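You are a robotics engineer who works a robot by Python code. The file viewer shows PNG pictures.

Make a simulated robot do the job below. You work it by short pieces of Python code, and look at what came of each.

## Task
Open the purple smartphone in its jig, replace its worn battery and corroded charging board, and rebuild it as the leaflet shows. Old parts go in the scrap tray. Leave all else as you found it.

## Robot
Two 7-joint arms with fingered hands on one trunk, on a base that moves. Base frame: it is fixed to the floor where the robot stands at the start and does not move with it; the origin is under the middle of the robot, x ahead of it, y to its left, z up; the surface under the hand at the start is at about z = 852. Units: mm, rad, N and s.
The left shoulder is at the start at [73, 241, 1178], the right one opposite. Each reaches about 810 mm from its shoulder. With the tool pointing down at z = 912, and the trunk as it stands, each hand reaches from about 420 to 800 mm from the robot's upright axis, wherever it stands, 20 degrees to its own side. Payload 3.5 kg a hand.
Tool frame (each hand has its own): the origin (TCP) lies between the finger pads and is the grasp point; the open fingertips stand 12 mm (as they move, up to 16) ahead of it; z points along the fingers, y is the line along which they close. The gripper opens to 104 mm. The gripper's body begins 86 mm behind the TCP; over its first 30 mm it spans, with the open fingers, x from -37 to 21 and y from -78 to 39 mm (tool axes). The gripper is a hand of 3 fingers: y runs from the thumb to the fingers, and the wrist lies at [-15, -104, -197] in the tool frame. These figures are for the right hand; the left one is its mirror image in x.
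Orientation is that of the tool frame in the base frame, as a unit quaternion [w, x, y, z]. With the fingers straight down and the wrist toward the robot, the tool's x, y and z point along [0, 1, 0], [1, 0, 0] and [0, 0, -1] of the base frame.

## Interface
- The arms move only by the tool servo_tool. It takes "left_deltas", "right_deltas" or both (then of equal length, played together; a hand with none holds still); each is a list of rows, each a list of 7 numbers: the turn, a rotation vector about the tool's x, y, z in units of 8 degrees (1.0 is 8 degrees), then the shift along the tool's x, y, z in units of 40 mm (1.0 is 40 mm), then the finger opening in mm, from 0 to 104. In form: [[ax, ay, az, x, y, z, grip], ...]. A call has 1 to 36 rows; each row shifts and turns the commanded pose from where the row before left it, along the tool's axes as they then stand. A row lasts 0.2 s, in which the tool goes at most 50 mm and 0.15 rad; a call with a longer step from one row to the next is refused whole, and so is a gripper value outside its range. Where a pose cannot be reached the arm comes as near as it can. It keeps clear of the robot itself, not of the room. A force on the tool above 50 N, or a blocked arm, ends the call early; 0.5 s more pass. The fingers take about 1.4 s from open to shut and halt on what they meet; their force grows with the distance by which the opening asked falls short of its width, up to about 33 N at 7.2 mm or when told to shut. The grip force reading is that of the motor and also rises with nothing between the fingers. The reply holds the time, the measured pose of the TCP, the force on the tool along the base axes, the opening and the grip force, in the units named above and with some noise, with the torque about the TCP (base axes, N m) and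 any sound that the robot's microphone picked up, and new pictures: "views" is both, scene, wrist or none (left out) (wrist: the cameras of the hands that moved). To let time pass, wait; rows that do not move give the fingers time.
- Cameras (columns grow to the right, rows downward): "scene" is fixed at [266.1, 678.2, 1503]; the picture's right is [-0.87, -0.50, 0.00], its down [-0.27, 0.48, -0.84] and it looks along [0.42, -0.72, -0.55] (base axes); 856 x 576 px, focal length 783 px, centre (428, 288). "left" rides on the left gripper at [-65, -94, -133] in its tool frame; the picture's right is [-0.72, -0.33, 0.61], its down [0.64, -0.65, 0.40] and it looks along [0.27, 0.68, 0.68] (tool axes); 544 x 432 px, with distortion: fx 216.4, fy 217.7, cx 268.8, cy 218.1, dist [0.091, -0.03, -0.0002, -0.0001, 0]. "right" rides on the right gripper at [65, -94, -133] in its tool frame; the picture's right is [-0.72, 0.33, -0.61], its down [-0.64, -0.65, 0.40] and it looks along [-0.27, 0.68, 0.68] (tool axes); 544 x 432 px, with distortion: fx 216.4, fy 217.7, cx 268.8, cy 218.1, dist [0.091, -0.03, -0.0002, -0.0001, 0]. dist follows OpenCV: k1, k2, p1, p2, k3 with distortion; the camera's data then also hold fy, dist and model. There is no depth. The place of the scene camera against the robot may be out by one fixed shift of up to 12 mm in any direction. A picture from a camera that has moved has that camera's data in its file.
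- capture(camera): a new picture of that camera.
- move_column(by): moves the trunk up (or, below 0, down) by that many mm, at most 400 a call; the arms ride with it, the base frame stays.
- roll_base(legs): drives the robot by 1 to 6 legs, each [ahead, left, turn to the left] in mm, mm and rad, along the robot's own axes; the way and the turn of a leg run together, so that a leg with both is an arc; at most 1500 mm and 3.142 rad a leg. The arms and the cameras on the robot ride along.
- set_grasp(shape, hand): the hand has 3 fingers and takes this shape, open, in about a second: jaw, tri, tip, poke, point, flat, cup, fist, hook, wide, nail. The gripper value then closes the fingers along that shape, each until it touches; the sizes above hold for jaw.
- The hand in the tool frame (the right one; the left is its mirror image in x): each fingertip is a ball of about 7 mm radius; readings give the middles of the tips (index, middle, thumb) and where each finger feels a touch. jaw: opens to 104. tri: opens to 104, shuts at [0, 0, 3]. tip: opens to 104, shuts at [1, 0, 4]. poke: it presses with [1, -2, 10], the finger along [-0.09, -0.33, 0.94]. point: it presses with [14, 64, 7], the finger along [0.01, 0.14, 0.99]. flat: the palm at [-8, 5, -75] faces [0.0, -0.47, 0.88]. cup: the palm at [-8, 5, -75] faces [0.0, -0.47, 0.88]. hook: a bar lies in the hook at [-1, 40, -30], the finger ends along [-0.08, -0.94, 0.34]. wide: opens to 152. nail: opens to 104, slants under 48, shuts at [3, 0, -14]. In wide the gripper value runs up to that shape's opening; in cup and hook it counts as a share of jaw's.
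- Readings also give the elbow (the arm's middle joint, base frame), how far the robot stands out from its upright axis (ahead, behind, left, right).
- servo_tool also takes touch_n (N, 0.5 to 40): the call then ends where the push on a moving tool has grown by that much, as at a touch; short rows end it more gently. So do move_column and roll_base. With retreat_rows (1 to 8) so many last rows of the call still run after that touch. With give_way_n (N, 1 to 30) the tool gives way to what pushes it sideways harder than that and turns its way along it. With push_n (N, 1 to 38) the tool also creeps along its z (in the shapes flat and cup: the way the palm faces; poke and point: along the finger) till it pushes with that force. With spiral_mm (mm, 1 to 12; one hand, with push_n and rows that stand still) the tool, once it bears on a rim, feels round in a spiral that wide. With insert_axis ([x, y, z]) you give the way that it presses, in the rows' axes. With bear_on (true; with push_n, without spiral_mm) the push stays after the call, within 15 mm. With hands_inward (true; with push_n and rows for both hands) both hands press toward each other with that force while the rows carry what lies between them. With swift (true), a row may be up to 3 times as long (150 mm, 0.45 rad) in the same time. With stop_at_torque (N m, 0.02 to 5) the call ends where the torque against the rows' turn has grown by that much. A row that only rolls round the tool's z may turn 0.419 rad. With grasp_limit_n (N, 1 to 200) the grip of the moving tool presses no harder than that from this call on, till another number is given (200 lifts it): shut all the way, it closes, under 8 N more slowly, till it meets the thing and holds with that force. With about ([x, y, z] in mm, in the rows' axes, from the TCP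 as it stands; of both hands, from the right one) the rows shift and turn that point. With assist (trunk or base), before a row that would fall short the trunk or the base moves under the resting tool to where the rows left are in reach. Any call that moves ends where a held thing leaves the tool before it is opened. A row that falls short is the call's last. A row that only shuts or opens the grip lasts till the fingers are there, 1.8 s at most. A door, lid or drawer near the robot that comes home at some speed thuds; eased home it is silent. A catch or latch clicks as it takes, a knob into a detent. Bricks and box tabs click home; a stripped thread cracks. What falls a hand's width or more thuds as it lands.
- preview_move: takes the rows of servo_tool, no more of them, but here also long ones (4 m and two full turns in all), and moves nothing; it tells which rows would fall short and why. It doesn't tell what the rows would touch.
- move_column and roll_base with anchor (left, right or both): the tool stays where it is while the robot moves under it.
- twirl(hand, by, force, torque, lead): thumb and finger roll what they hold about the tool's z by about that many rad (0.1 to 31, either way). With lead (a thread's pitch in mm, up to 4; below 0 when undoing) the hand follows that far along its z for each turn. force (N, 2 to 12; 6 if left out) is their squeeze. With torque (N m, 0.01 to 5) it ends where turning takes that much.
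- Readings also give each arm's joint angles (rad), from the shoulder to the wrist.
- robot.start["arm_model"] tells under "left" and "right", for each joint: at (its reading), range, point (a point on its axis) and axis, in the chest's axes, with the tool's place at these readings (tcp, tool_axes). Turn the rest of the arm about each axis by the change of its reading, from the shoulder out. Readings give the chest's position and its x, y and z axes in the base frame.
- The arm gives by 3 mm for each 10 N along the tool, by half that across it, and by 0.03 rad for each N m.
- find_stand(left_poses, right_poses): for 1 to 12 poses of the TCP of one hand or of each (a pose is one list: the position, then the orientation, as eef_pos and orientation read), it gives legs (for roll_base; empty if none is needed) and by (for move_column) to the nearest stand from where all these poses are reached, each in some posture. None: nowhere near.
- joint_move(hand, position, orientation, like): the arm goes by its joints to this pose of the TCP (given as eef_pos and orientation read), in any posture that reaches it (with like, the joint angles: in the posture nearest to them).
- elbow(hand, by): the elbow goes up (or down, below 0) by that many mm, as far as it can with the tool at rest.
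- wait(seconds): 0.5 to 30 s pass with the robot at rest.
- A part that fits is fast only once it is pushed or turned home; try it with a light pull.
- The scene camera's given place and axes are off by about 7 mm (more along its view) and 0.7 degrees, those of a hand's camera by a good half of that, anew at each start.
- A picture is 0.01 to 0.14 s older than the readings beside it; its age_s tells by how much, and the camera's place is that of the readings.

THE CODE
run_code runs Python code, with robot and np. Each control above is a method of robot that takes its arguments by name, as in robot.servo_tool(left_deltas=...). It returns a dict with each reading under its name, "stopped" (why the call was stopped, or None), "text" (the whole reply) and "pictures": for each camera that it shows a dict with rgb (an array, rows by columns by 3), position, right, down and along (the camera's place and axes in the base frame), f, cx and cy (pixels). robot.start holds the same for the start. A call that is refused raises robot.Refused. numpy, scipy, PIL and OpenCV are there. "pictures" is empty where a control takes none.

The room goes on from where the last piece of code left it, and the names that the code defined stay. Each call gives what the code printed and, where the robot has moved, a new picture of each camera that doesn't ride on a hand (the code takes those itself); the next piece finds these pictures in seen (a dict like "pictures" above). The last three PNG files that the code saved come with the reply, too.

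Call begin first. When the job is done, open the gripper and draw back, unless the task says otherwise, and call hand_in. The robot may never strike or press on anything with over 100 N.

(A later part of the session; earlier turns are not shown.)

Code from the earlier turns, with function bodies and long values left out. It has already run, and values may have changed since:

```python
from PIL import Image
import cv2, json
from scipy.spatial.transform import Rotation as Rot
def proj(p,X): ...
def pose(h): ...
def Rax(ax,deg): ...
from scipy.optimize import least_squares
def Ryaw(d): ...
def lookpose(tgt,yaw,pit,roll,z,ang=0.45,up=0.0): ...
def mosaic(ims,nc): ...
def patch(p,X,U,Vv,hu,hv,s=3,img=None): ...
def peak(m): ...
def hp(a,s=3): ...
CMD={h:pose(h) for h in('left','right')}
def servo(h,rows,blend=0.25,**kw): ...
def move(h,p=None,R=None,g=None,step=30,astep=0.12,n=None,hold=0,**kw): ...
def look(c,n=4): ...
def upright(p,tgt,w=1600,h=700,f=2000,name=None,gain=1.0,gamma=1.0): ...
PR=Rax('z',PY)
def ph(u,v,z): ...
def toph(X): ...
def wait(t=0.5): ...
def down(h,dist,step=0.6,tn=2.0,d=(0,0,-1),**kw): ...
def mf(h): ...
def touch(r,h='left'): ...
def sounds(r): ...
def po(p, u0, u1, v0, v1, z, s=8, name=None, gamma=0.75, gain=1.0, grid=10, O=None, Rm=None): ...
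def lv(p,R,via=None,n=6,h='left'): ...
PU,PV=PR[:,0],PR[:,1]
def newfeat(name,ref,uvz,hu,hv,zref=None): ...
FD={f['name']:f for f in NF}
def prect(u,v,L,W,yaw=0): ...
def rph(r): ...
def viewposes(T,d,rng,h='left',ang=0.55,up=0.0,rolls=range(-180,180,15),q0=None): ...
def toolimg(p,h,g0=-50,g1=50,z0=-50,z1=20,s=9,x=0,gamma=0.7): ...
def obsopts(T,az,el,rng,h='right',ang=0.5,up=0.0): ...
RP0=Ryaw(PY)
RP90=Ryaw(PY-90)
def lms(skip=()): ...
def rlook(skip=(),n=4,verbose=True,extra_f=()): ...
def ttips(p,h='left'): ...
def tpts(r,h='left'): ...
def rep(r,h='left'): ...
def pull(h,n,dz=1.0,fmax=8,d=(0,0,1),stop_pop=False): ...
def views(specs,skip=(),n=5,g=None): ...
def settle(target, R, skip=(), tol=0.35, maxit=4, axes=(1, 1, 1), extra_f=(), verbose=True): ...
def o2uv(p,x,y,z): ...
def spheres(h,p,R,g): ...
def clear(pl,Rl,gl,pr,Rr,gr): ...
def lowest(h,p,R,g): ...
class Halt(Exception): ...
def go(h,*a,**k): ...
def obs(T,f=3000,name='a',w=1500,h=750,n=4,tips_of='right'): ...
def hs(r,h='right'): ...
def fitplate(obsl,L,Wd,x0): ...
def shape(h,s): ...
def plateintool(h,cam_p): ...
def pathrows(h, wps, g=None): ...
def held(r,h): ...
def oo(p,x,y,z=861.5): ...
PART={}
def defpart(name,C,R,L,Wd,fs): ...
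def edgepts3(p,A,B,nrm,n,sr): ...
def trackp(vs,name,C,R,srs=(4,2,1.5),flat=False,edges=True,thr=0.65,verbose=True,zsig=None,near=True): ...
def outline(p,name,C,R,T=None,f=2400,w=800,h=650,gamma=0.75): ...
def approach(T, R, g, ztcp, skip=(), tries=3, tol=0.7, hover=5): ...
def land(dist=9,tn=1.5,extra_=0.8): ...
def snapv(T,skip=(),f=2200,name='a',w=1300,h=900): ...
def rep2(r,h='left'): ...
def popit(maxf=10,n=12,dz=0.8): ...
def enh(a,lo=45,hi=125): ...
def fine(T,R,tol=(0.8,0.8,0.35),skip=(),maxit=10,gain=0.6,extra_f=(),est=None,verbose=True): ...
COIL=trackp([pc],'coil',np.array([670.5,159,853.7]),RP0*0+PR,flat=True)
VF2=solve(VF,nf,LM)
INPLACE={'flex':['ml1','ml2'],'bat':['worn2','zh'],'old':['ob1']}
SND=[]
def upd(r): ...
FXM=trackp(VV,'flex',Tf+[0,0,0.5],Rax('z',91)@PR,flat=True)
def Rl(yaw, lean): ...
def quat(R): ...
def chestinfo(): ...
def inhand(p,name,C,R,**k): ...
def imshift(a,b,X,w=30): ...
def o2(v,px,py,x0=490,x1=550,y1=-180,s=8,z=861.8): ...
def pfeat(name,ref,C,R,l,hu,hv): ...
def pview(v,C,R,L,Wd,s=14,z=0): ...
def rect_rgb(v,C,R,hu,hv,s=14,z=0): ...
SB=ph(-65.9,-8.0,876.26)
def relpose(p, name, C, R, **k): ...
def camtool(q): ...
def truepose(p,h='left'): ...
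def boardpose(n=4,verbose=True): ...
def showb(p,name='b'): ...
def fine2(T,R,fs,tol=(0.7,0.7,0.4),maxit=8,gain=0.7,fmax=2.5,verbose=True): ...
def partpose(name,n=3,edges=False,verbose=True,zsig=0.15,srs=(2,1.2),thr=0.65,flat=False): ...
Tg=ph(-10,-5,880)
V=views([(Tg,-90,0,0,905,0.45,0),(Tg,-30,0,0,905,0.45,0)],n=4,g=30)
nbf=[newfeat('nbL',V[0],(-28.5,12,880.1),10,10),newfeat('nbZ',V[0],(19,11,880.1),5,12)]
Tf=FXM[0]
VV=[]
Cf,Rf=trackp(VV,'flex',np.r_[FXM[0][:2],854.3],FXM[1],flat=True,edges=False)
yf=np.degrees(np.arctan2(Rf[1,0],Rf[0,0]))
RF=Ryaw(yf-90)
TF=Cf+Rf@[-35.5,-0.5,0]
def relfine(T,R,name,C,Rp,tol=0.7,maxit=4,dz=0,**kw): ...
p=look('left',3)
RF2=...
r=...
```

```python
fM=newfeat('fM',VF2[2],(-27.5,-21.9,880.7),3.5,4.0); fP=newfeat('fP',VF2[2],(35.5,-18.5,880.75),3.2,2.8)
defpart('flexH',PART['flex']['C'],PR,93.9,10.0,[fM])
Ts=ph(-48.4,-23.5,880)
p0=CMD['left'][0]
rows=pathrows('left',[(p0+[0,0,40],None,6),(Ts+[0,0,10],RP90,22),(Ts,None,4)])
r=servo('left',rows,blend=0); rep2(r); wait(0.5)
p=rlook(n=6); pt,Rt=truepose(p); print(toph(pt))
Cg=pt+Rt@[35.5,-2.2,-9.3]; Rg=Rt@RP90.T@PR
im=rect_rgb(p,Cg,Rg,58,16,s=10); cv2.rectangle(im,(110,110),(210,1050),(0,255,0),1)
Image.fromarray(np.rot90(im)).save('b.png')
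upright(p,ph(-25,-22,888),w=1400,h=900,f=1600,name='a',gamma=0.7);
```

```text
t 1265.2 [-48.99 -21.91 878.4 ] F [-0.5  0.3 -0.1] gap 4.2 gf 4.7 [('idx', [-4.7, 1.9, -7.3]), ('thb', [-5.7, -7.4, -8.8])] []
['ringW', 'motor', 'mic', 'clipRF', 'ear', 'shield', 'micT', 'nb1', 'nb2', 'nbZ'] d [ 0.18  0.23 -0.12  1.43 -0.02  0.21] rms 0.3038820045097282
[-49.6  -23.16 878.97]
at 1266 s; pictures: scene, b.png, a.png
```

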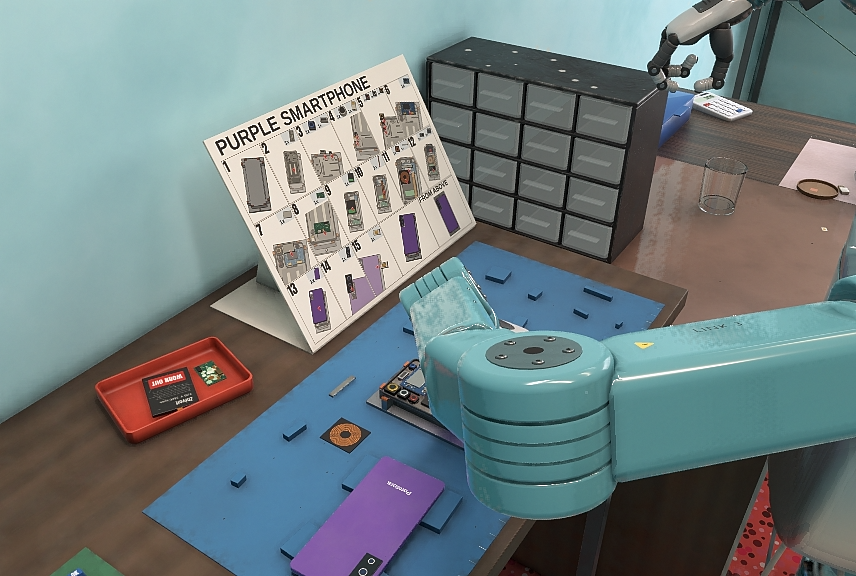

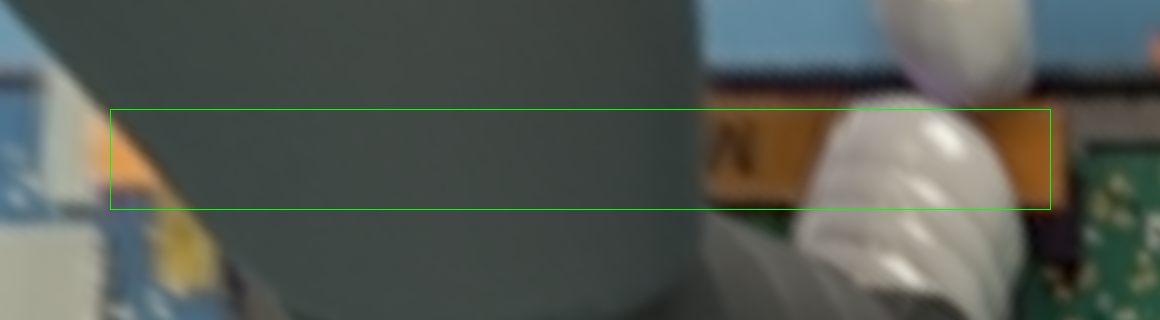

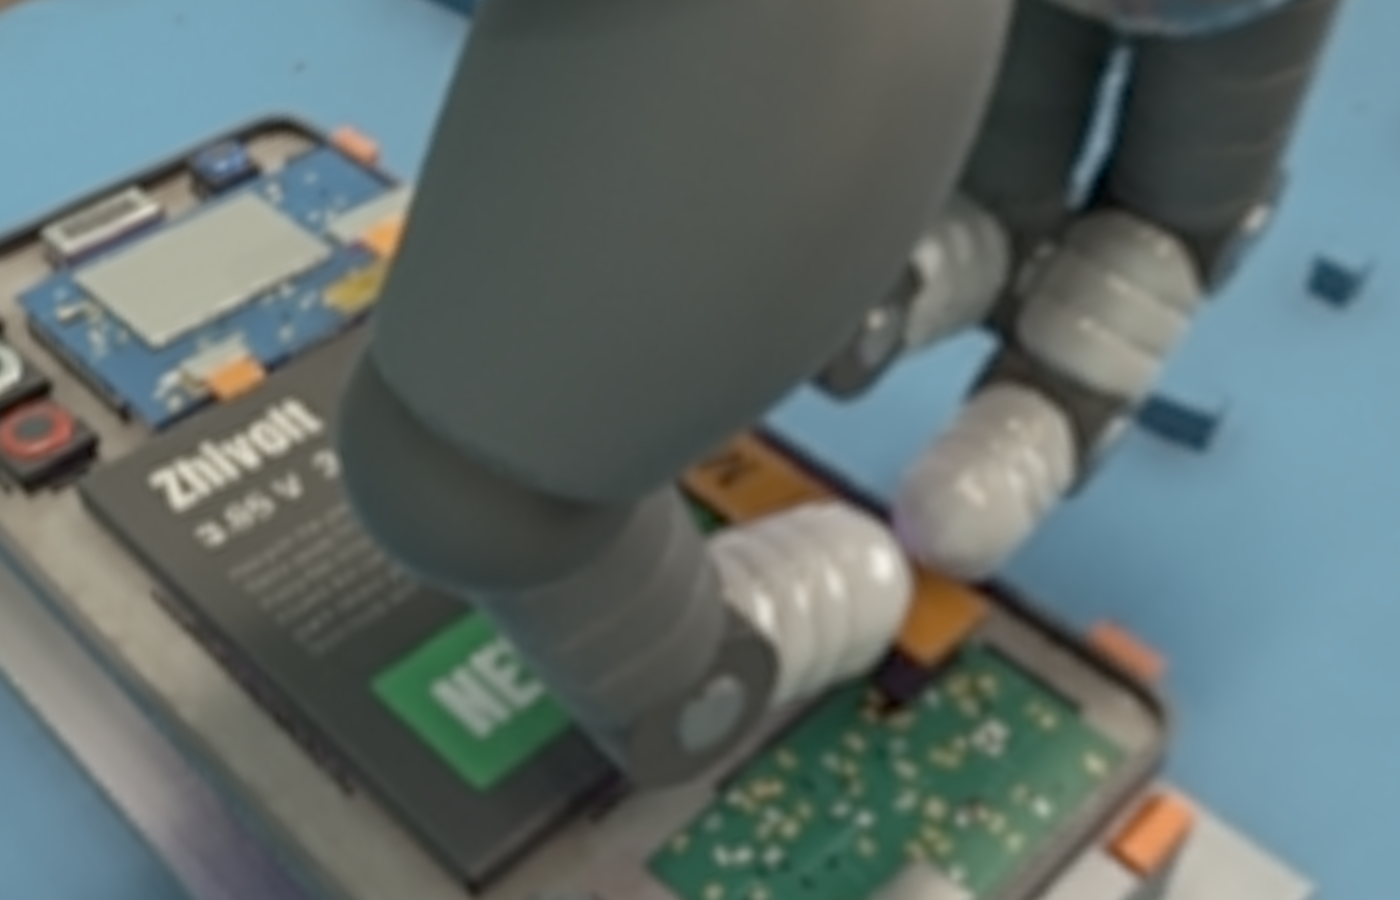

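```python
def redge(p,X0,X1,nrm,sr=1.5,n=3):
    # strongest orange-to-other edge along nrm for n points
    out=[]
    rgb=np.asarray(p['rgb'],np.float32); o=(rgb[...,0]-rgb[...,2])/(rgb.sum(2)+60)
    for t in np.linspace(0,1,n):
        X=X0+(X1-X0)*t; s_=np.arange(-sr-1,sr+1.01,0.1); tang=(X1-X0)/np.linalg.norm(X1-X0)
        uv=proj(p,X+s_[:,None,None]*nrm+np.array([-.6,0,.6])[None,:,None]*tang).astype(np.float32)
        pr=cv2.remap(o,uv[...,0],uv[...,1],cv2.INTER_LINEAR).mean(1); g=-(pr[10:]-pr[:-10]); i=int(np.argmax(g))
        if 0<i<len(g)-1 and g[i]>0.03:
            w=np.clip(g-0.6*g[i],0,None); w[:max(0,i-10)]=0; w[i+11:]=0
            out.append(X+nrm*((s_[5:-5]*w).sum()/w.sum()))
    return out
FSEG=[(0,-1,-46.95,-3.5,3.5),(0,1,46.95,1.5,4),(1,1,5,-46,-44),(1,-1,-5,-46,-43),(1,1,5,-22,-14),(1,-1,-5,-24,-14),(1,1,5,42.5,45.5)]
def flexfit(p,C,R,zn,verbose=True,segs=FSEG):
    for it in range(3):
        ob=[]
        for ax,sg,d,a0,a1 in segs:
            nrm=R[:,ax]*sg;t=R[:,1-ax]
            for X in redge(p,C+R[:,ax]*d+t*a0,C+R[:,ax]*d+t*a1,nrm,sr=(2.5,1.5,1.2)[it]):
                dd=X-p['position']; ob.append((ax,d,dd/np.linalg.norm(dd)))
        def res(x):
            Cx=C+x[:3];Rx=R@Rot.from_rotvec([0,x[3]/100,x[4]/100]).as_matrix();out=[]
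            for ax,d,dd in ob:
                n_=np.cross(Rx[:,1-ax],dd); out.append((Cx+Rx[:,ax]*d-p['position'])@n_/np.linalg.norm(n_)/0.25)
            return np.r_[out,((Cx+Rx[:,0]*-41)[2]-zn)/0.05,x/20]
        ss=least_squares(res,np.zeros(5),loss='cauchy',f_scale=1.5); C=C+ss.x[:3]; R=R@Rot.from_rotvec([0,ss.x[3]/100,ss.x[4]/100]).as_matrix()
    S=PART['flex']['C']; ne=PR.T@(C-R[:,0]*41-(S-PU*41)); fe=PR.T@(C+R[:,0]*47-(S+PU*47))
    if verbose: print('  near',ne,'far',fe,'n',len(ob),'med',np.median(np.abs(ss.fun[:-6])).round(2))
    return C,R,ne,fe
ZF=-9.0
Rg2=Rg@Rax('y',-2)@Rax('z',0.5); Cg2=pt+Rt@[-7.2,-1.7,ZF]+Rg2@[41,0,0]
C2,R2,ne,fe=flexfit(p,Cg2,Rg2,(pt+Rt@[-7,-2,ZF])[2]); print(Rot.from_matrix(PR.T@R2).as_euler('xyz',degrees=True), Rt.T@(C2-R2[:,0]*41-pt))
im=rect_rgb(p,C2,R2,58,16,s=10); cv2.rectangle(im,(110,110),(210,1050),(0,255,0),1)
Image.fromarray(np.rot90(im)).save('b.png')
CH,RH=Rt.T@(C2-pt),Rt.T@R2
```

```text
near [-3.02  1.51  7.29] far [-3.07  0.88  9.98] n 16 med 0.74
[ 0.1  -1.75 -0.41] [-7.29 -2.75 -9.  ]
at 1266 s; pictures: b.png
```

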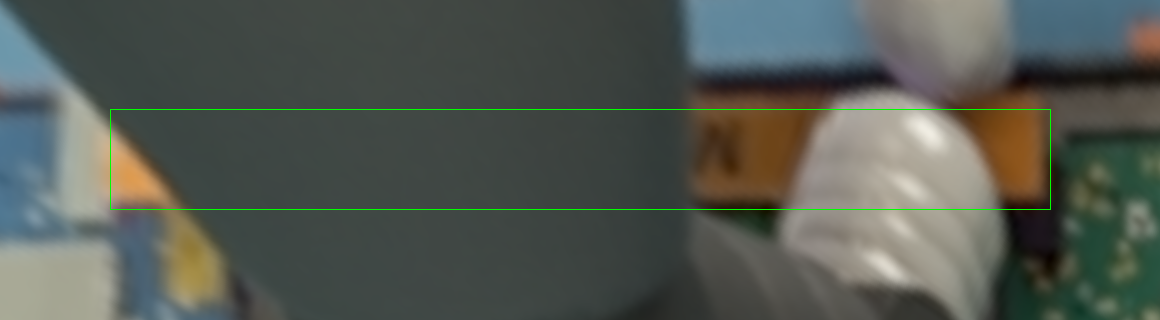

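```python
C3=C2+R2@[0.9,-0.9,0]
f,l,U,Vv=PART['flexH']['fs'][0]
def featshift(p,C,R,f,l,sr=2,thr=0.5):
    Tm,_=patch(f['refp'],f['X'],f['U'],f['V'],f['hu']+6,f['hv']+6,3);Tm=hp(Tm)[18:-18,18:-18]
    X=C+R@l; I,_=patch(p,X,R[:,0],R[:,1],f['hu']+sr,f['hv']+sr,3);pk=peak(cv2.matchTemplate(hp(I),Tm,cv2.TM_CCOEFF_NORMED))
    return None if not pk else np.array([pk[0]/3-sr,pk[1]/3-sr,pk[2]])
fM2=newfeat('fM2',VF2[2],(-28.3,-21.9,880.7),2.2,3.6); lM=PR.T@(fM2['X']-PART['flex']['C'])
print(featshift(p,C3,R2,fM2,lM))
CH,RH=Rt.T@(C3-pt),Rt.T@R2
RS=PR@Rax('y',0.3)@RH.T; print(Rot.from_matrix(RS@RP90.T).as_euler('xyz',degrees=True))
Ts=PART['flex']['C']-RS@CH
go('left',CMD['left'][0]+(Ts+[0,0,3.5]-pt),RS,step=2,astep=0.02,hold=2,blend=0)
def flexnow(n=3):
    p=rlook(n=n,verbose=False); pt,Rt=truepose(p); C,R=pt+Rt@CH,Rt@RH; S=PART['flex']['C']
    ne=PR.T@(C-R[:,0]*41-(S-PU*41)); fe=PR.T@(C+R[:,0]*47-(S+PU*47)); print('rigid near',ne,'far',fe,'M',featshift(p,C,R,fM2,lM))
    return p,C,R,ne,fe
for k in range(5):
    p,C,R,ne,fe=flexnow(); err=np.array([0,0,2.5])-ne
    if np.abs(err[:2]).max()<0.45 and abs(err[2])<1: break
    go('left',CMD['left'][0]+PR@(err*0.7),hold=2,blend=0)
im=rect_rgb(p,C,R,58,16,s=10); cv2.rectangle(im,(110,110),(210,1050),(0,255,0),1)
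Image.fromarray(np.rot90(im)).save('b.png')
upright(p,ph(-25,-22,882),w=1400,h=900,f=1600,name='a',gamma=0.7);
```

```text
[ 0.03 -0.67  0.93]
[0.14 2.16 0.31]
rigid near [ 0.81 -1.2   4.15] far [ 0.81 -1.77  3.66] M [ 0.04 -0.7   0.93]
rigid near [1.01 0.58 2.62] far [1.01 0.01 2.22] M [ 0.04 -0.69  0.93]
rigid near [-0.4  -0.12  1.79] far [-0.4  -0.62  1.3 ] M [-0.17 -0.06  0.92]
at 1268 s; pictures: scene, b.png, a.png
```

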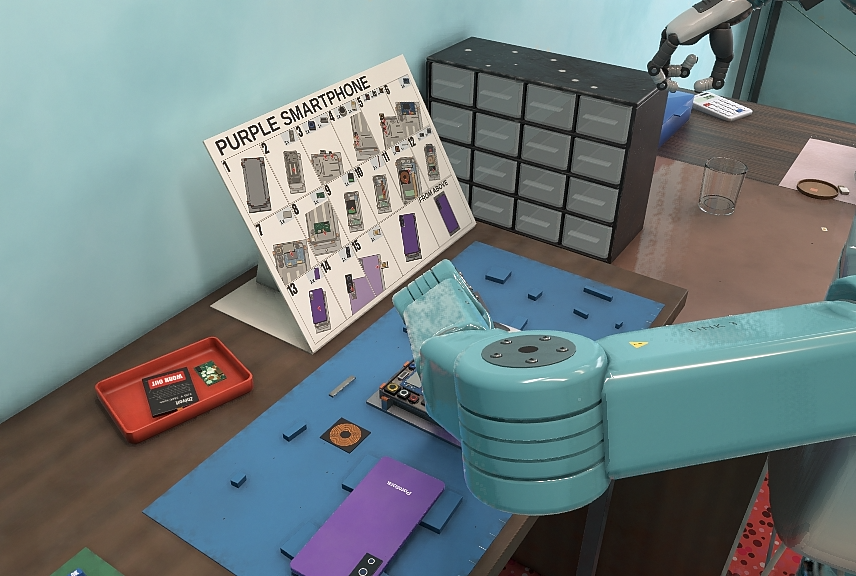

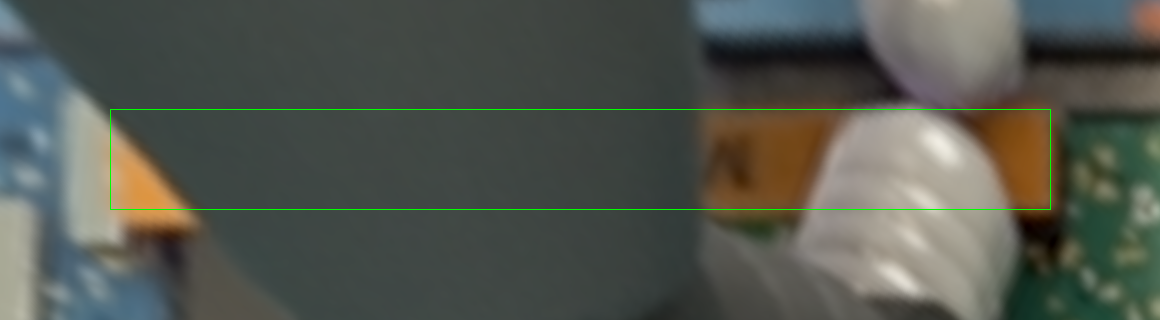

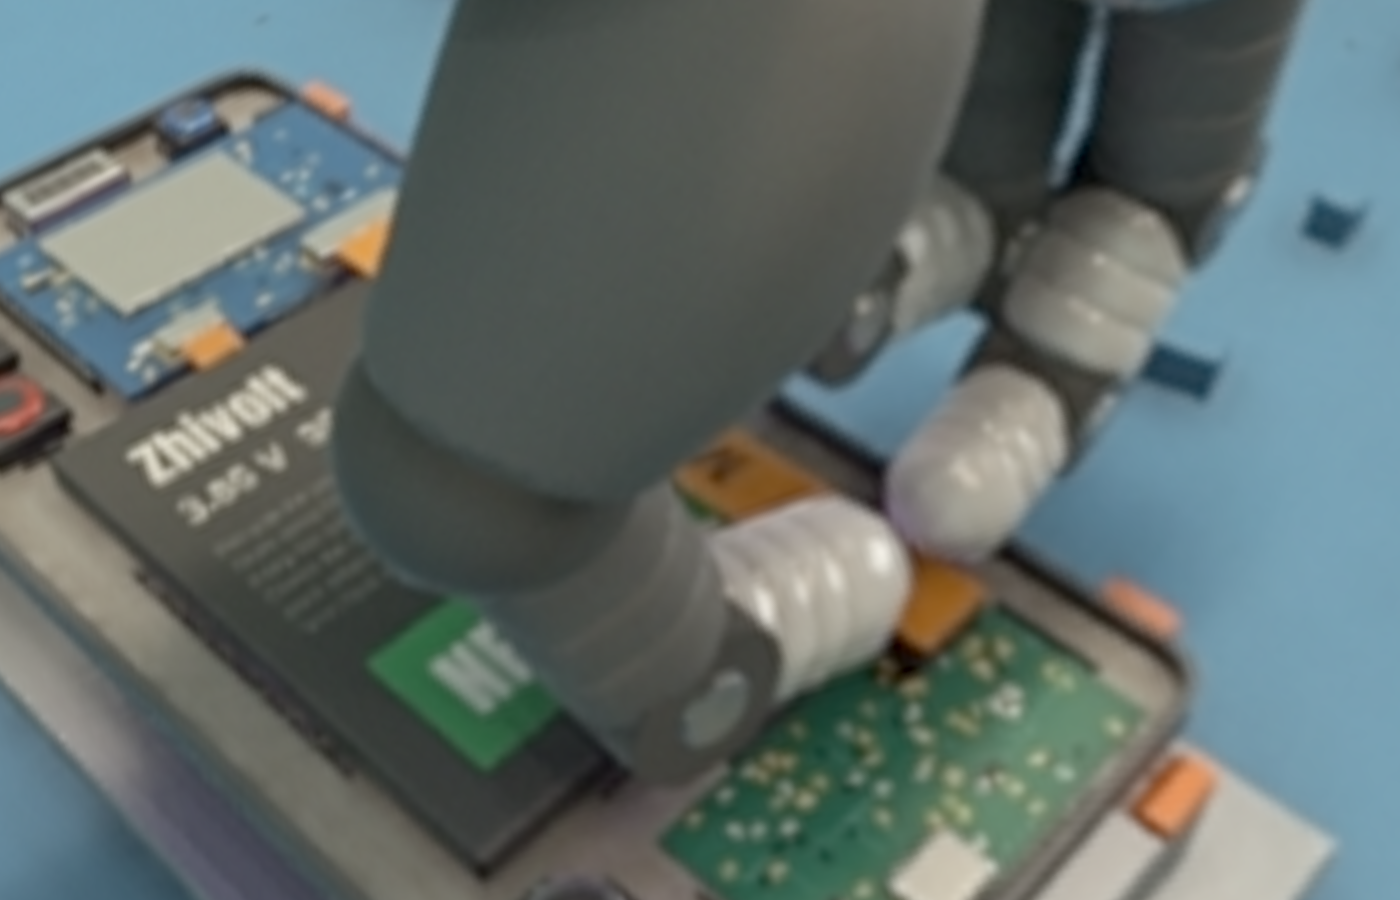

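```python
def cmpflex(p,name='b'):
    ims=[]
    for v in (p,VF2[2]):
        im=rect_rgb(v,PART['flex']['C'],PR,58,16,s=14); cv2.rectangle(im,(154,154),(294,1470),(0,255,0),1); ims.append(np.rot90(im))
    Image.fromarray(np.vstack(ims)).save(name+'.png')
r=wait(0.5); rep(r); p=rlook(n=6); cmpflex(p); print(featshift(p,PART['flex']['C'],PR,fM2,lM))
```

```text
[-48.53 -24.28 871.7 ] F [-0.4 -0.1 -0.1] gap 4.3 gf 5.2 [('idx', [-53.1, -26.2, 879.8]), ('thb', [-54.3, -16.2, 880.1])] []
['ringW', 'mic', 'ear', 'shield', 'micT', 'nb1', 'nb2', 'nbZ'] d [-0.23 -0.11  0.3  -0.04  1.02 -0.37] rms 0.1263393145259886
[ 0.42 -1.59  0.93]
at 1269 s; pictures: scene, b.png
```

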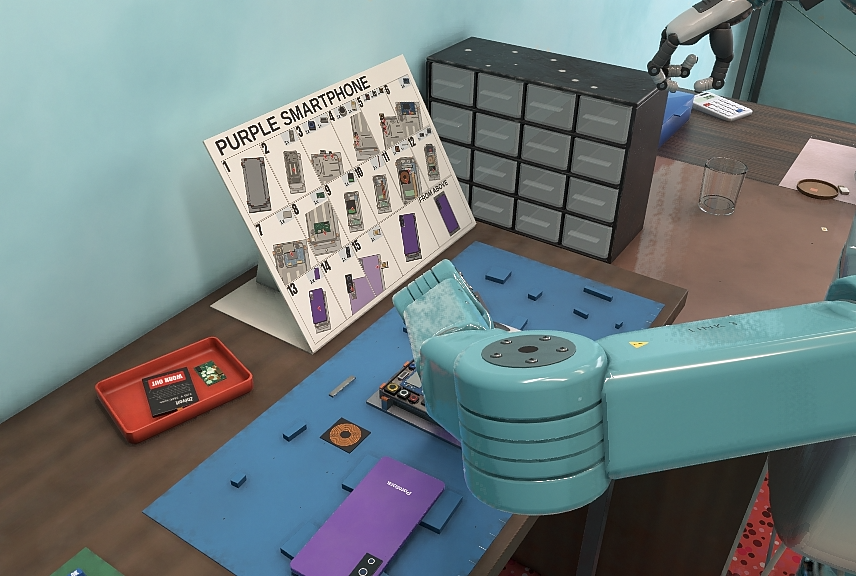

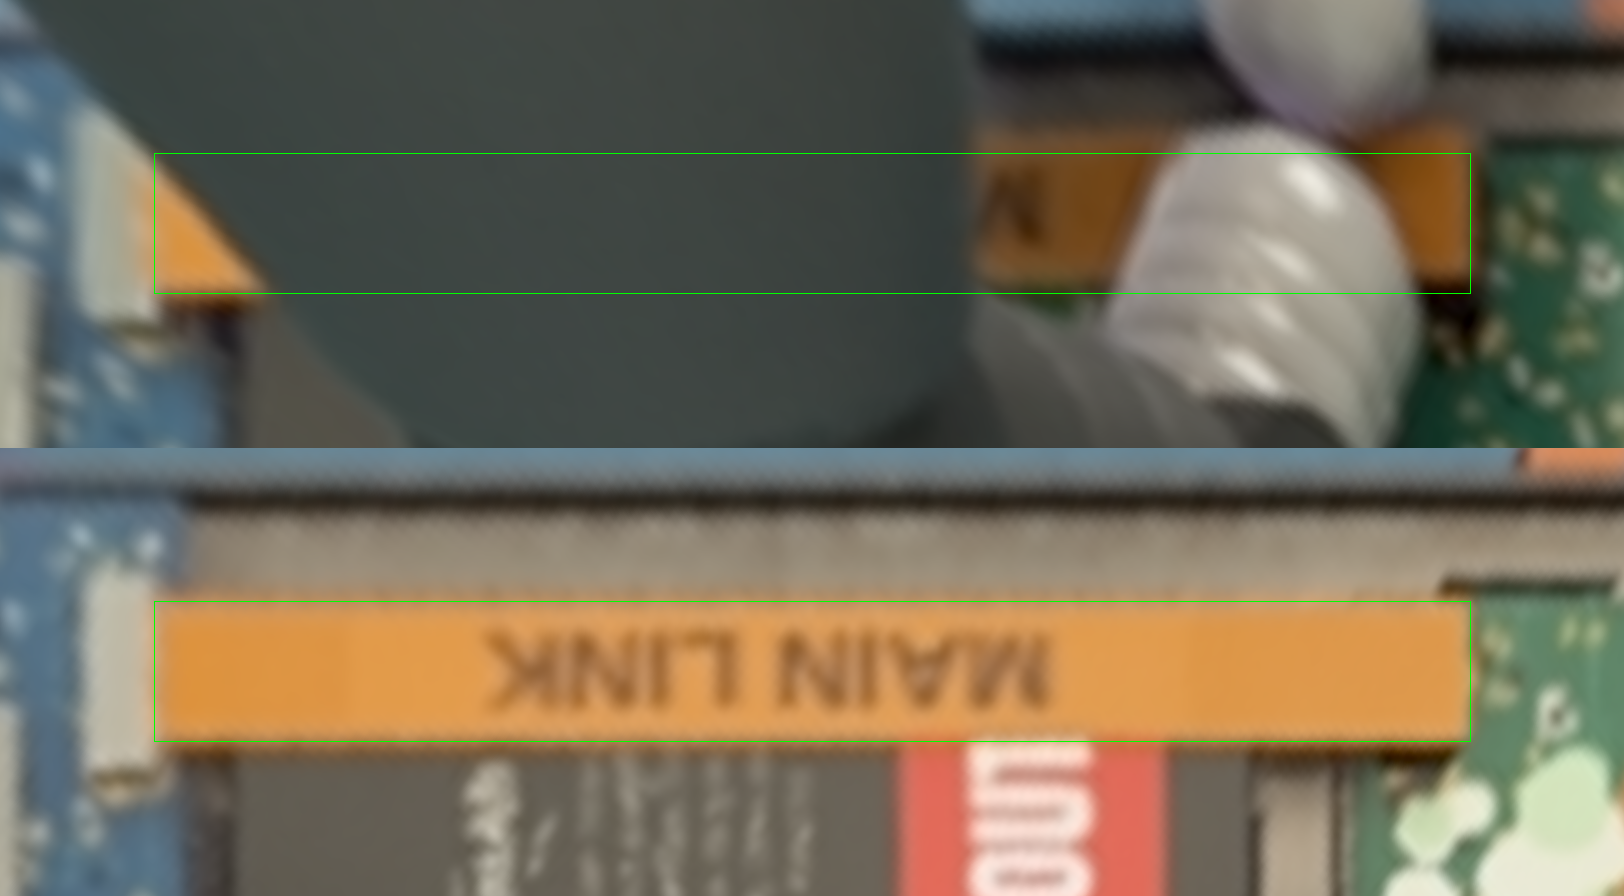

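```python
n0=len(SND)
for k in range(6):
    r=move('left',CMD['left'][0]+PR@np.array([0.1,0.3,0])*(k==0)+[0,0,-0.6],hold=2,blend=0); rep(r)
    p,C,R,ne,fe=flexnow(2); print('   M vs seat',featshift(p,PART['flex']['C'],PR,fM2,lM))
    if r['stopped'] or len(SND)>n0 or r['left_mean force'][2]>2.5: break
p=rlook(n=5,verbose=False); cmpflex(p)
```

```text
[-48.43 -24.28 871.7 ] F [ 0.2 -0.3 -0.2] gap 4.3 gf 4.9 [('idx', [-52.4, -26.3, 880.0]), ('thb', [-53.9, -16.4, 880.5])] []
rigid near [-0.42 -0.33  1.74] far [-0.42 -0.87  1.22] M [-0.16 -0.08  0.92]
   M vs seat [ 0.44 -1.65  0.93]
[-49.8  -23.26 872.1 ] F [-0.1 -0.1  0. ] gap 4.3 gf 5.0 [('idx', [-54.5, -24.8, 880.0]), ('thb', [-55.1, -15.8, 880.7])] []
rigid near [-0.95  0.45  0.54] far [-0.95 -0.07  0.12] M [-0.11 -0.09  0.94]
   M vs seat [-0.77 -0.09  0.93]
[-49.7  -23.26 872.1 ] F [-0.3 -0.  -0.6] gap 4.3 gf 4.6 [('idx', [-54.2, -25.1, 880.4]), ('thb', [-55.6, -15.6, 879.7])] []
rigid near [-0.88  0.45  0.56] far [-0.89 -0.06  0.15] M [-0.1  -0.04  0.94]
   M vs seat [-0.69 -0.04  0.94]
   >> 1271.5 heard: snap
[-49.3  -23.23 870.6 ] F [ 0.6 -0.6 -0.4] gap 4.3 gf 4.7 [('idx', [-55.1, -25.4, 878.6]), ('thb', [-55.4, -15.7, 879.2])] ['heard: snap']
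rigid near [-0.41  0.19 -0.27] far [-0.42 -0.3  -0.67] M [ 0.01 -0.24  0.95]
   M vs seat [-0.64  0.06  0.95]
at 1272 s; pictures: scene, b.png
```

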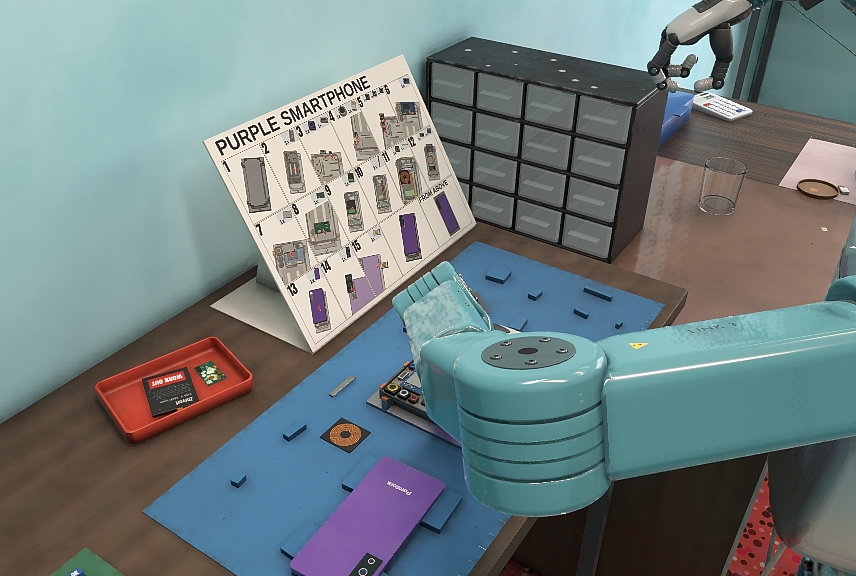

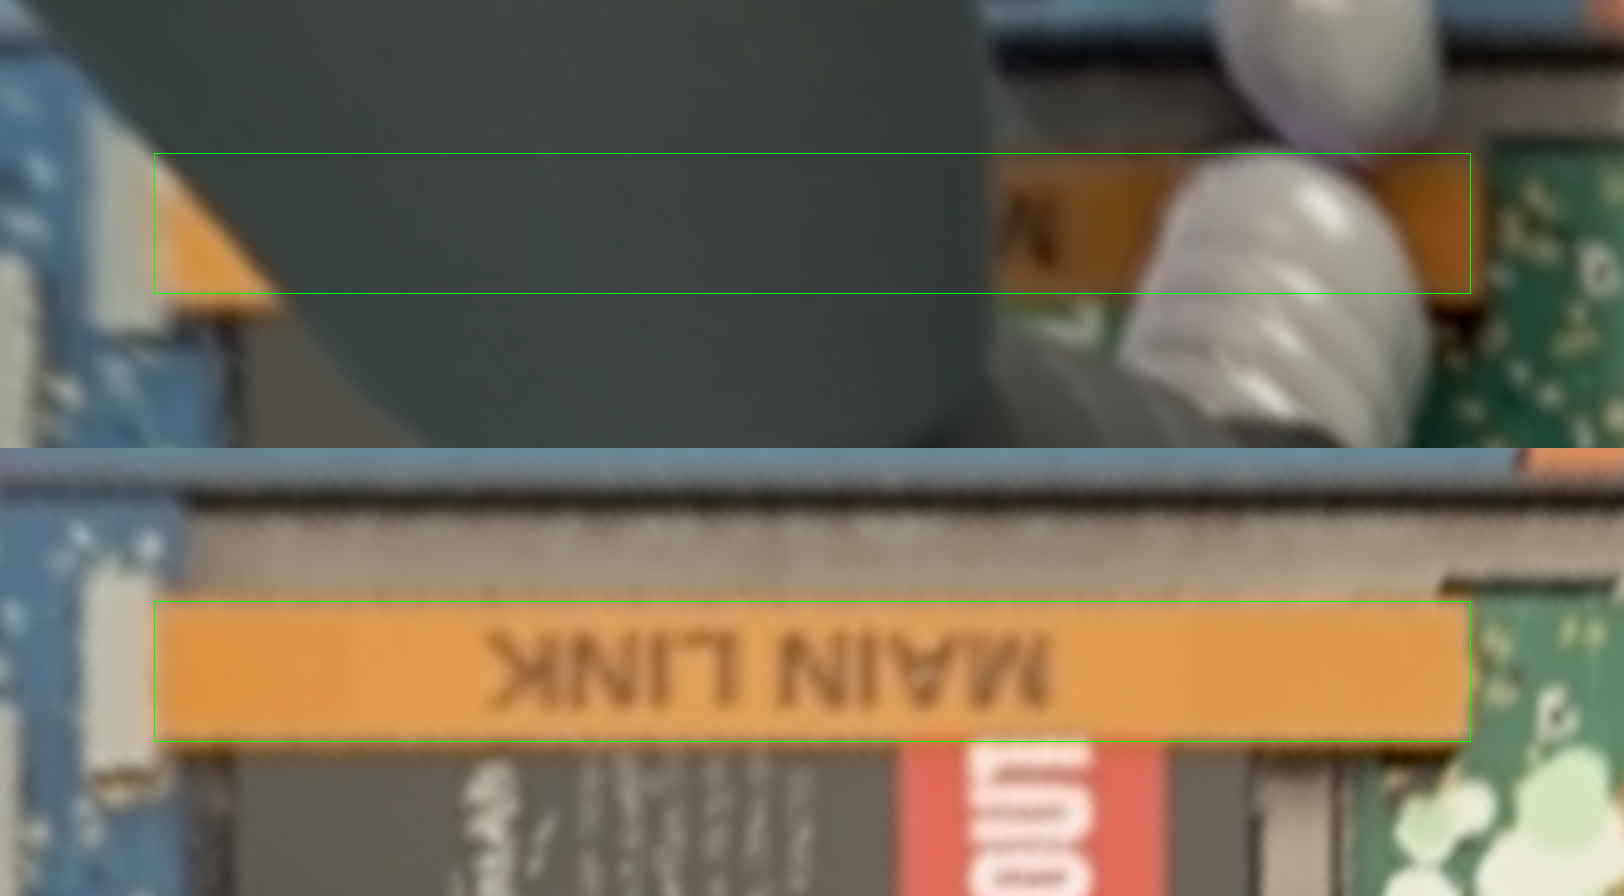

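```python
r=move('left',g=10,hold=3,blend=0); rep(r)
r=go('left',CMD['left'][0]+[0,0,8],step=2); rep(r); r=go('left',CMD['left'][0]+[0,0,20],step=10)
Tg=ph(-10,-10,880)
V=views([(Tg,-90,0,0,905,0.45,0),(Tg,-30,0,0,905,0.45,0)],n=4,g=30)
trackp(V,'flex',PART['flex']['C'],PR,edges=False)
Image.fromarray(mosaic([po(v,-85,60,-42,42,880.7,s=6) for v in V],2)).save('a.png')
print(SND[-3:])
```

```text
>> 1272.9 heard: pop
[-49.82 -23.06 870.7 ] F [-0.1  0.3  0.3] gap 11.2 gf 0.1 [('idx', [-54.0, -36.2, 878.3])] ['heard: pop']
[-48.65 -23.99 879.3 ] F [0.3 1.  0.1] gap 11.0 gf 0.1 [] []
flex C [564.92  43.7  880.49] rel seat [-0.99  0.49 -0.21] rot [-0.11 -0.2   0.42] nf 6 [0.97 0.96 0.91 0.96 0.96 0.93] ne 0 med 0.24
[(1228.2, 'heard: snap'), (1271.5, 'heard: snap'), (1272.9, 'heard: pop')]
at 1281 s; pictures: scene, a.png
```

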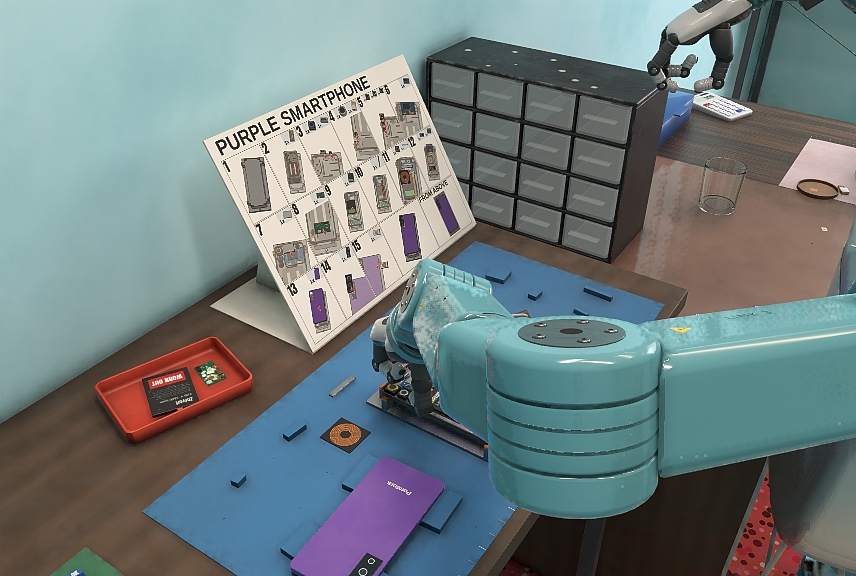

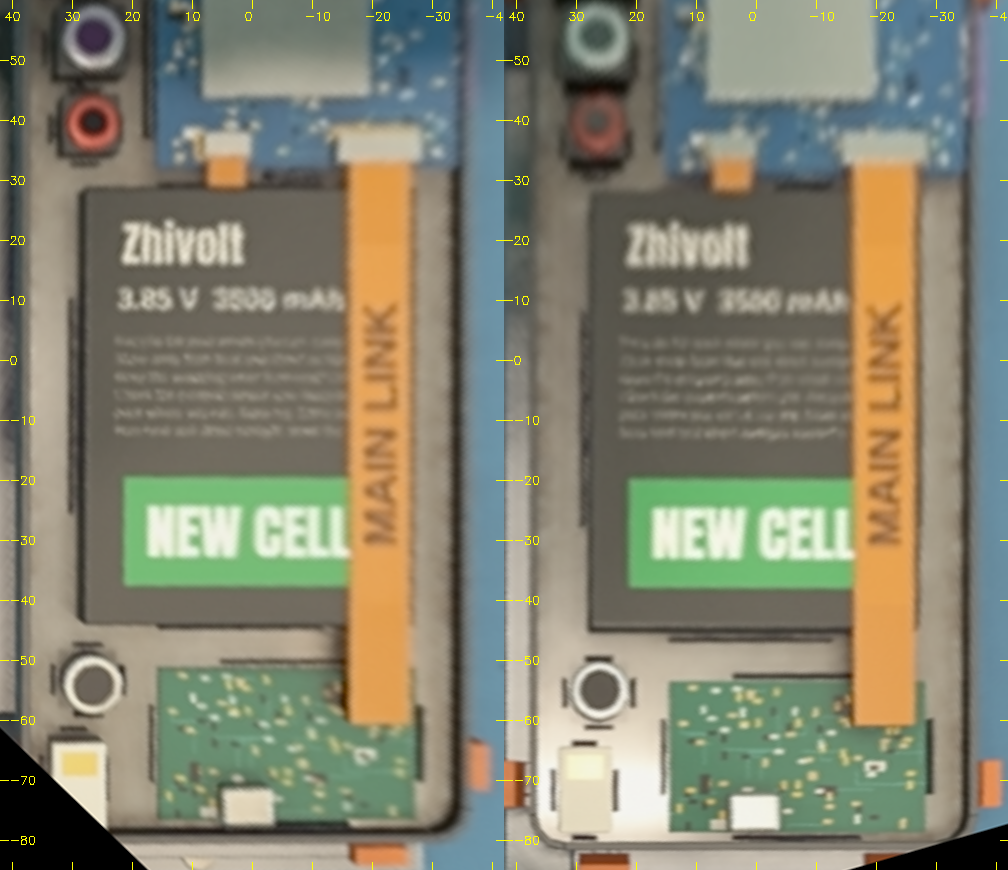

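```python
def press(T,R,ztouch,fmax=5,g=1,hover=5,skip=()):
    n0=len(SND); T=np.array([T[0],T[1],ztouch])
    go('left',T+[0,0,25],R,g=g,step=20,hold=1); go('left',T+[0,0,hover],step=6,hold=2)
    p=fine2(T+[0,0,hover],R,lms(skip),tol=(1,1,1.2),maxit=3,verbose=False)
    r=down('left',hover+3,step=0.6,tn=1.2,blend=0); rep(r)
    for k in range(8):
        if len(SND)>n0 or r.get('left_mean force',[0,0,0])[2]>fmax: break
        r=move('left',CMD['left'][0]+[0,0,-0.5],hold=2,blend=0); rep(r)
    return r
r=press(ph(-12,-18.5,0),RP0,873.0,fmax=4)
r=wait(0.7); rep(r)
r=go('left',CMD['left'][0]+[0,0,6],step=1.5); rep(r); r=go('left',CMD['left'][0]+[0,0,20],step=10)
V=views([(Tg,-10,0,0,905,0.45,0),(Tg,-70,0,0,905,0.45,0)],n=4,g=30)
trackp(V,'flex',PART['flex']['C'],PR,edges=False)
Image.fromarray(mosaic([po(v,-85,60,-42,42,880.7,s=6) for v in V],2)).save('a.png')
print(SND[-3:])
```

```text
STOPPED: stopped in row 11 (left hand): the force on the tool changed by as much as was asked; the commanded pose now lies on the row's line, as far along as the tool got
[-12.01 -18.81 872.8 ] F [ 0.  -0.2  0.3] gap 0.0 gf 5.0 [] []
[-12.01 -18.81 872.8 ] F [-0.1 -0.5  0.4] gap 0.0 gf 5.1 [] []
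   >> 1287.8 heard: snap
[-12.18 -19.33 873.3 ] F [ 0.7 -0.   2.4] gap 0.0 gf 5.0 [] ['heard: snap']
[-12.18 -19.33 873.3 ] F [ 1.4 -0.2  2.5] gap 0.0 gf 4.5 [] []
[-11.95 -18.21 878.6 ] F [-0.2  0.2  1.2] gap 0.0 gf 5.1 [] []
flex C [565.89  43.08 880.73] rel seat [ 0.03 -0.07  0.03] rot [-0.03 -0.13  0.38] nf 6 [0.96 0.94 0.96 0.98 0.94 0.98] ne 0 med 0.2
[(1271.5, 'heard: snap'), (1272.9, 'heard: pop'), (1287.8, 'heard: snap')]
at 1296 s; pictures: scene, a.png
```

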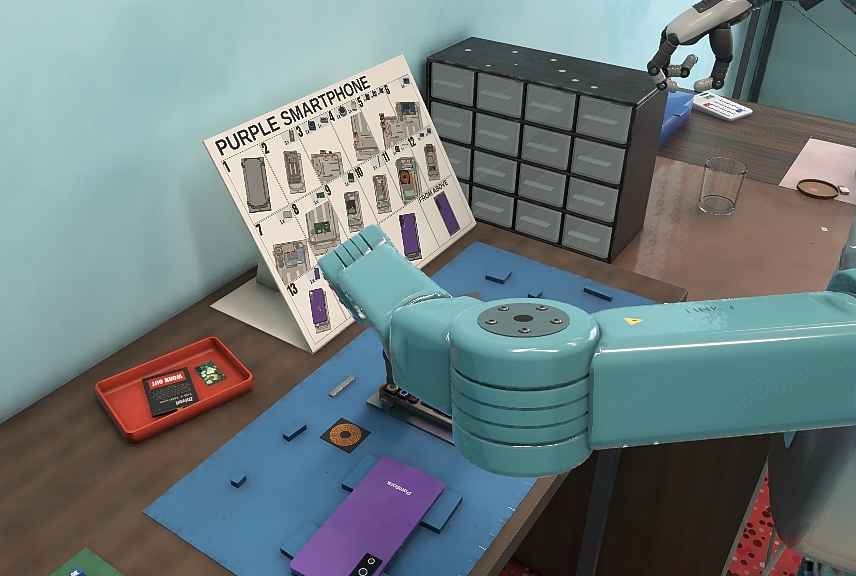

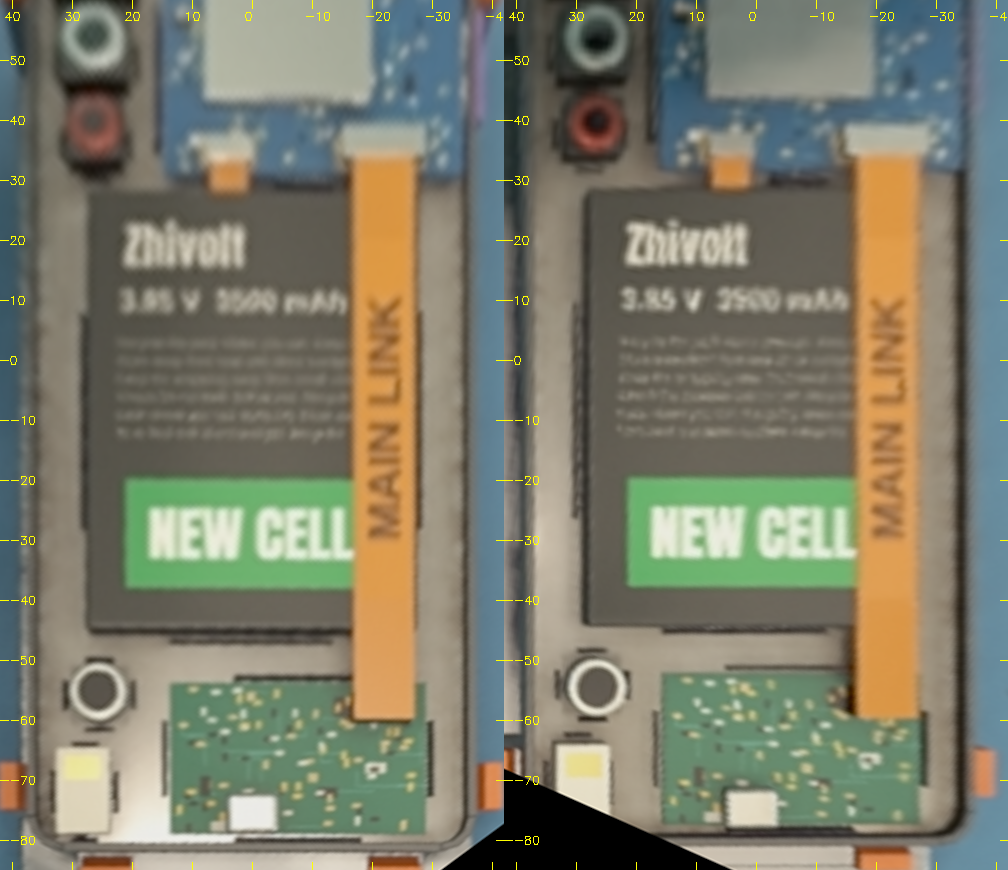

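```python
INPLACE['flex']=['ml1','ml2']
go('left',CMD['left'][0]+[0,0,12],step=15,g=43)
Cc,Rc=COIL; yc=np.degrees(np.arctan2(Rc[1,0],Rc[0,0]))
RC_=Ryaw(yc); TC=Cc+Rc@[0.3,-3.5,0]; TC[2]=845.5
go('left',TC+[0,0,55],RC_,step=20); go('left',TC+[0,0,6],step=10,hold=2)
p=relfine(TC+[0,0,6],RC_,'coil',Cc,Rc,tol=0.8,edges=True)
r=land(); rep2(r); print(pose('left')[0])
p=look('left',3); Image.fromarray(outline(p,'coil',Cc,Rc,f=1700,w=1300,h=900)).save('a.png')
```

```text
e [ 0.24 -1.25 -0.22] shift [-2.29  0.84]
  e [ 0.48 -1.13 -0.24] shift [-2.38  0.87]
  e [0.55 0.82 0.48] shift [-1.06 -0.26]
  e [ 0.33  0.55 -0.82] shift [-0.69  0.54]
STOPPED: stopped in row 14 (left hand): the force on the tool changed by as much as was asked; the commanded pose now lies on the row's line, as far along as the tool got
[ 84.2   97.24 845.1 ] F [ 0.4 -0.5  1.7] gap 43.8 gf 0.0 [('idx', [109.9, 92.0, 850.9])] []
t 1306.7 [ 84.2   97.24 845.1 ] F [ 0.4 -0.5  1.7] gap 43.8 gf 0.0 [('idx', [-5.0, 25.8, -5.7])] []
[670.4 155.8 845.1]
at 1307 s; pictures: scene, a.png
```

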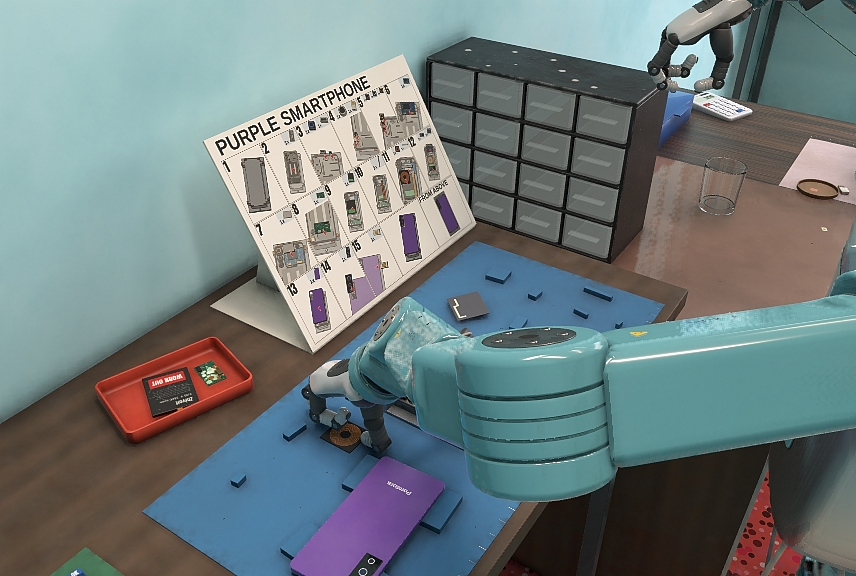

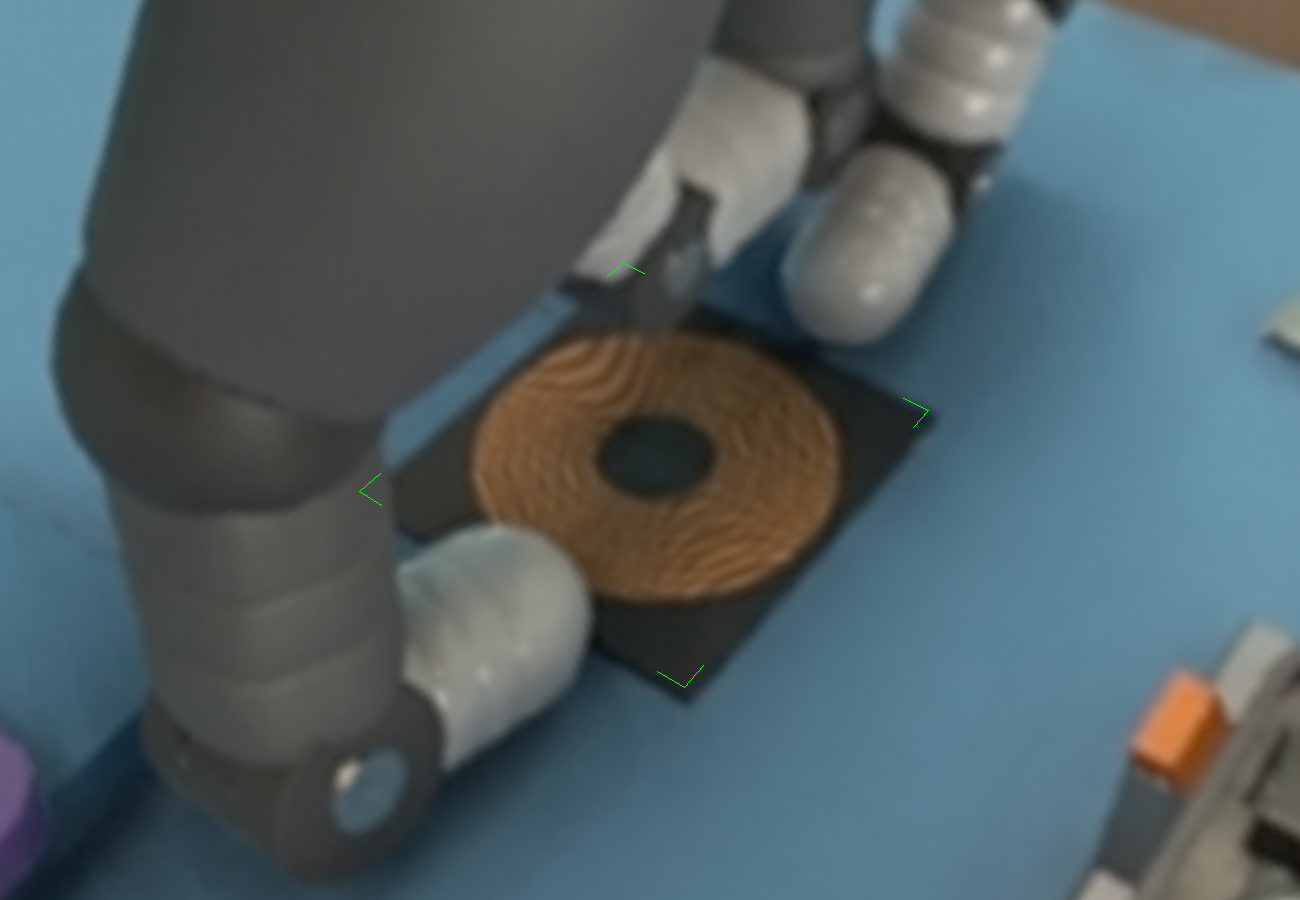

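```python
RC2=RC_@Rax('x',-1.0); 
if (RC2@[0,-12,0])[2]>0: RC2=RC_@Rax('x',1.0)
r=move('left',CMD['left'][0]+[0,0,-0.6],RC2,hold=2,blend=0); rep2(r)
r=move('left',g=32,hold=6,blend=0,grasp_limit_n=7); rep2(r)
if held(r,'left'):
    r=move('left',CMD['left'][0]+[0,0,5],step=1,hold=1,blend=0); rep2(r)
    a=look('left',2); r=wait(1.5); rep2(r); b=look('left',4)
    pt,Rt=truepose(b); print(imshift(a,b,pt+Rt@[3,0,-8]))
    C2,R2=trackp([b],'coil',pt+Rt@[3.5,0,-8.2],Rt@RP0.T@PR,edges=True,near=False,zsig=0.2); print(Rt.T@(C2-pt))
    Image.fromarray(outline(b,'coil',C2,R2,f=1700,w=1300,h=900)).save('a.png')
```

```text
t 1307.4 [ 84.2   97.24 844.9 ] F [ 0.2 -0.   2. ] gap 43.6 gf 0.1 [('idx', [-4.9, 25.4, -6.0])] []
t 1309.4 [ 84.09  97.33 844.8 ] F [0.8 0.1 2.6] gap 40.0 gf 7.1 [('idx', [1.8, 21.3, -8.2]), ('thb', [2.0, -22.1, -7.1])] []
t 1310.7 [ 84.66  96.36 848.6 ] F [ 0.6 -1.2 -0.1] gap 40.2 gf 7.1 [('idx', [3.4, 22.2, -8.5]), ('thb', [2.9, -22.2, -6.6])] []
t 1312.2 [ 84.56  96.26 848.5 ] F [0.2 0.1 0.2] gap 40.2 gf 7.1 [('idx', [2.8, 22.0, -8.0]), ('thb', [1.5, -22.4, -6.4])] []
[ 0.01 -0.    1.  ]
coil C [672.5  158.73 856.99] rel seat [ 81.91  94.14 -24.21] rot [ 0.53 -2.19 -1.36] nf 1 [0.95] ne 14 med 0.36
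[ 2.97  0.56 -8.23]
at 1312 s; pictures: scene, a.png
```

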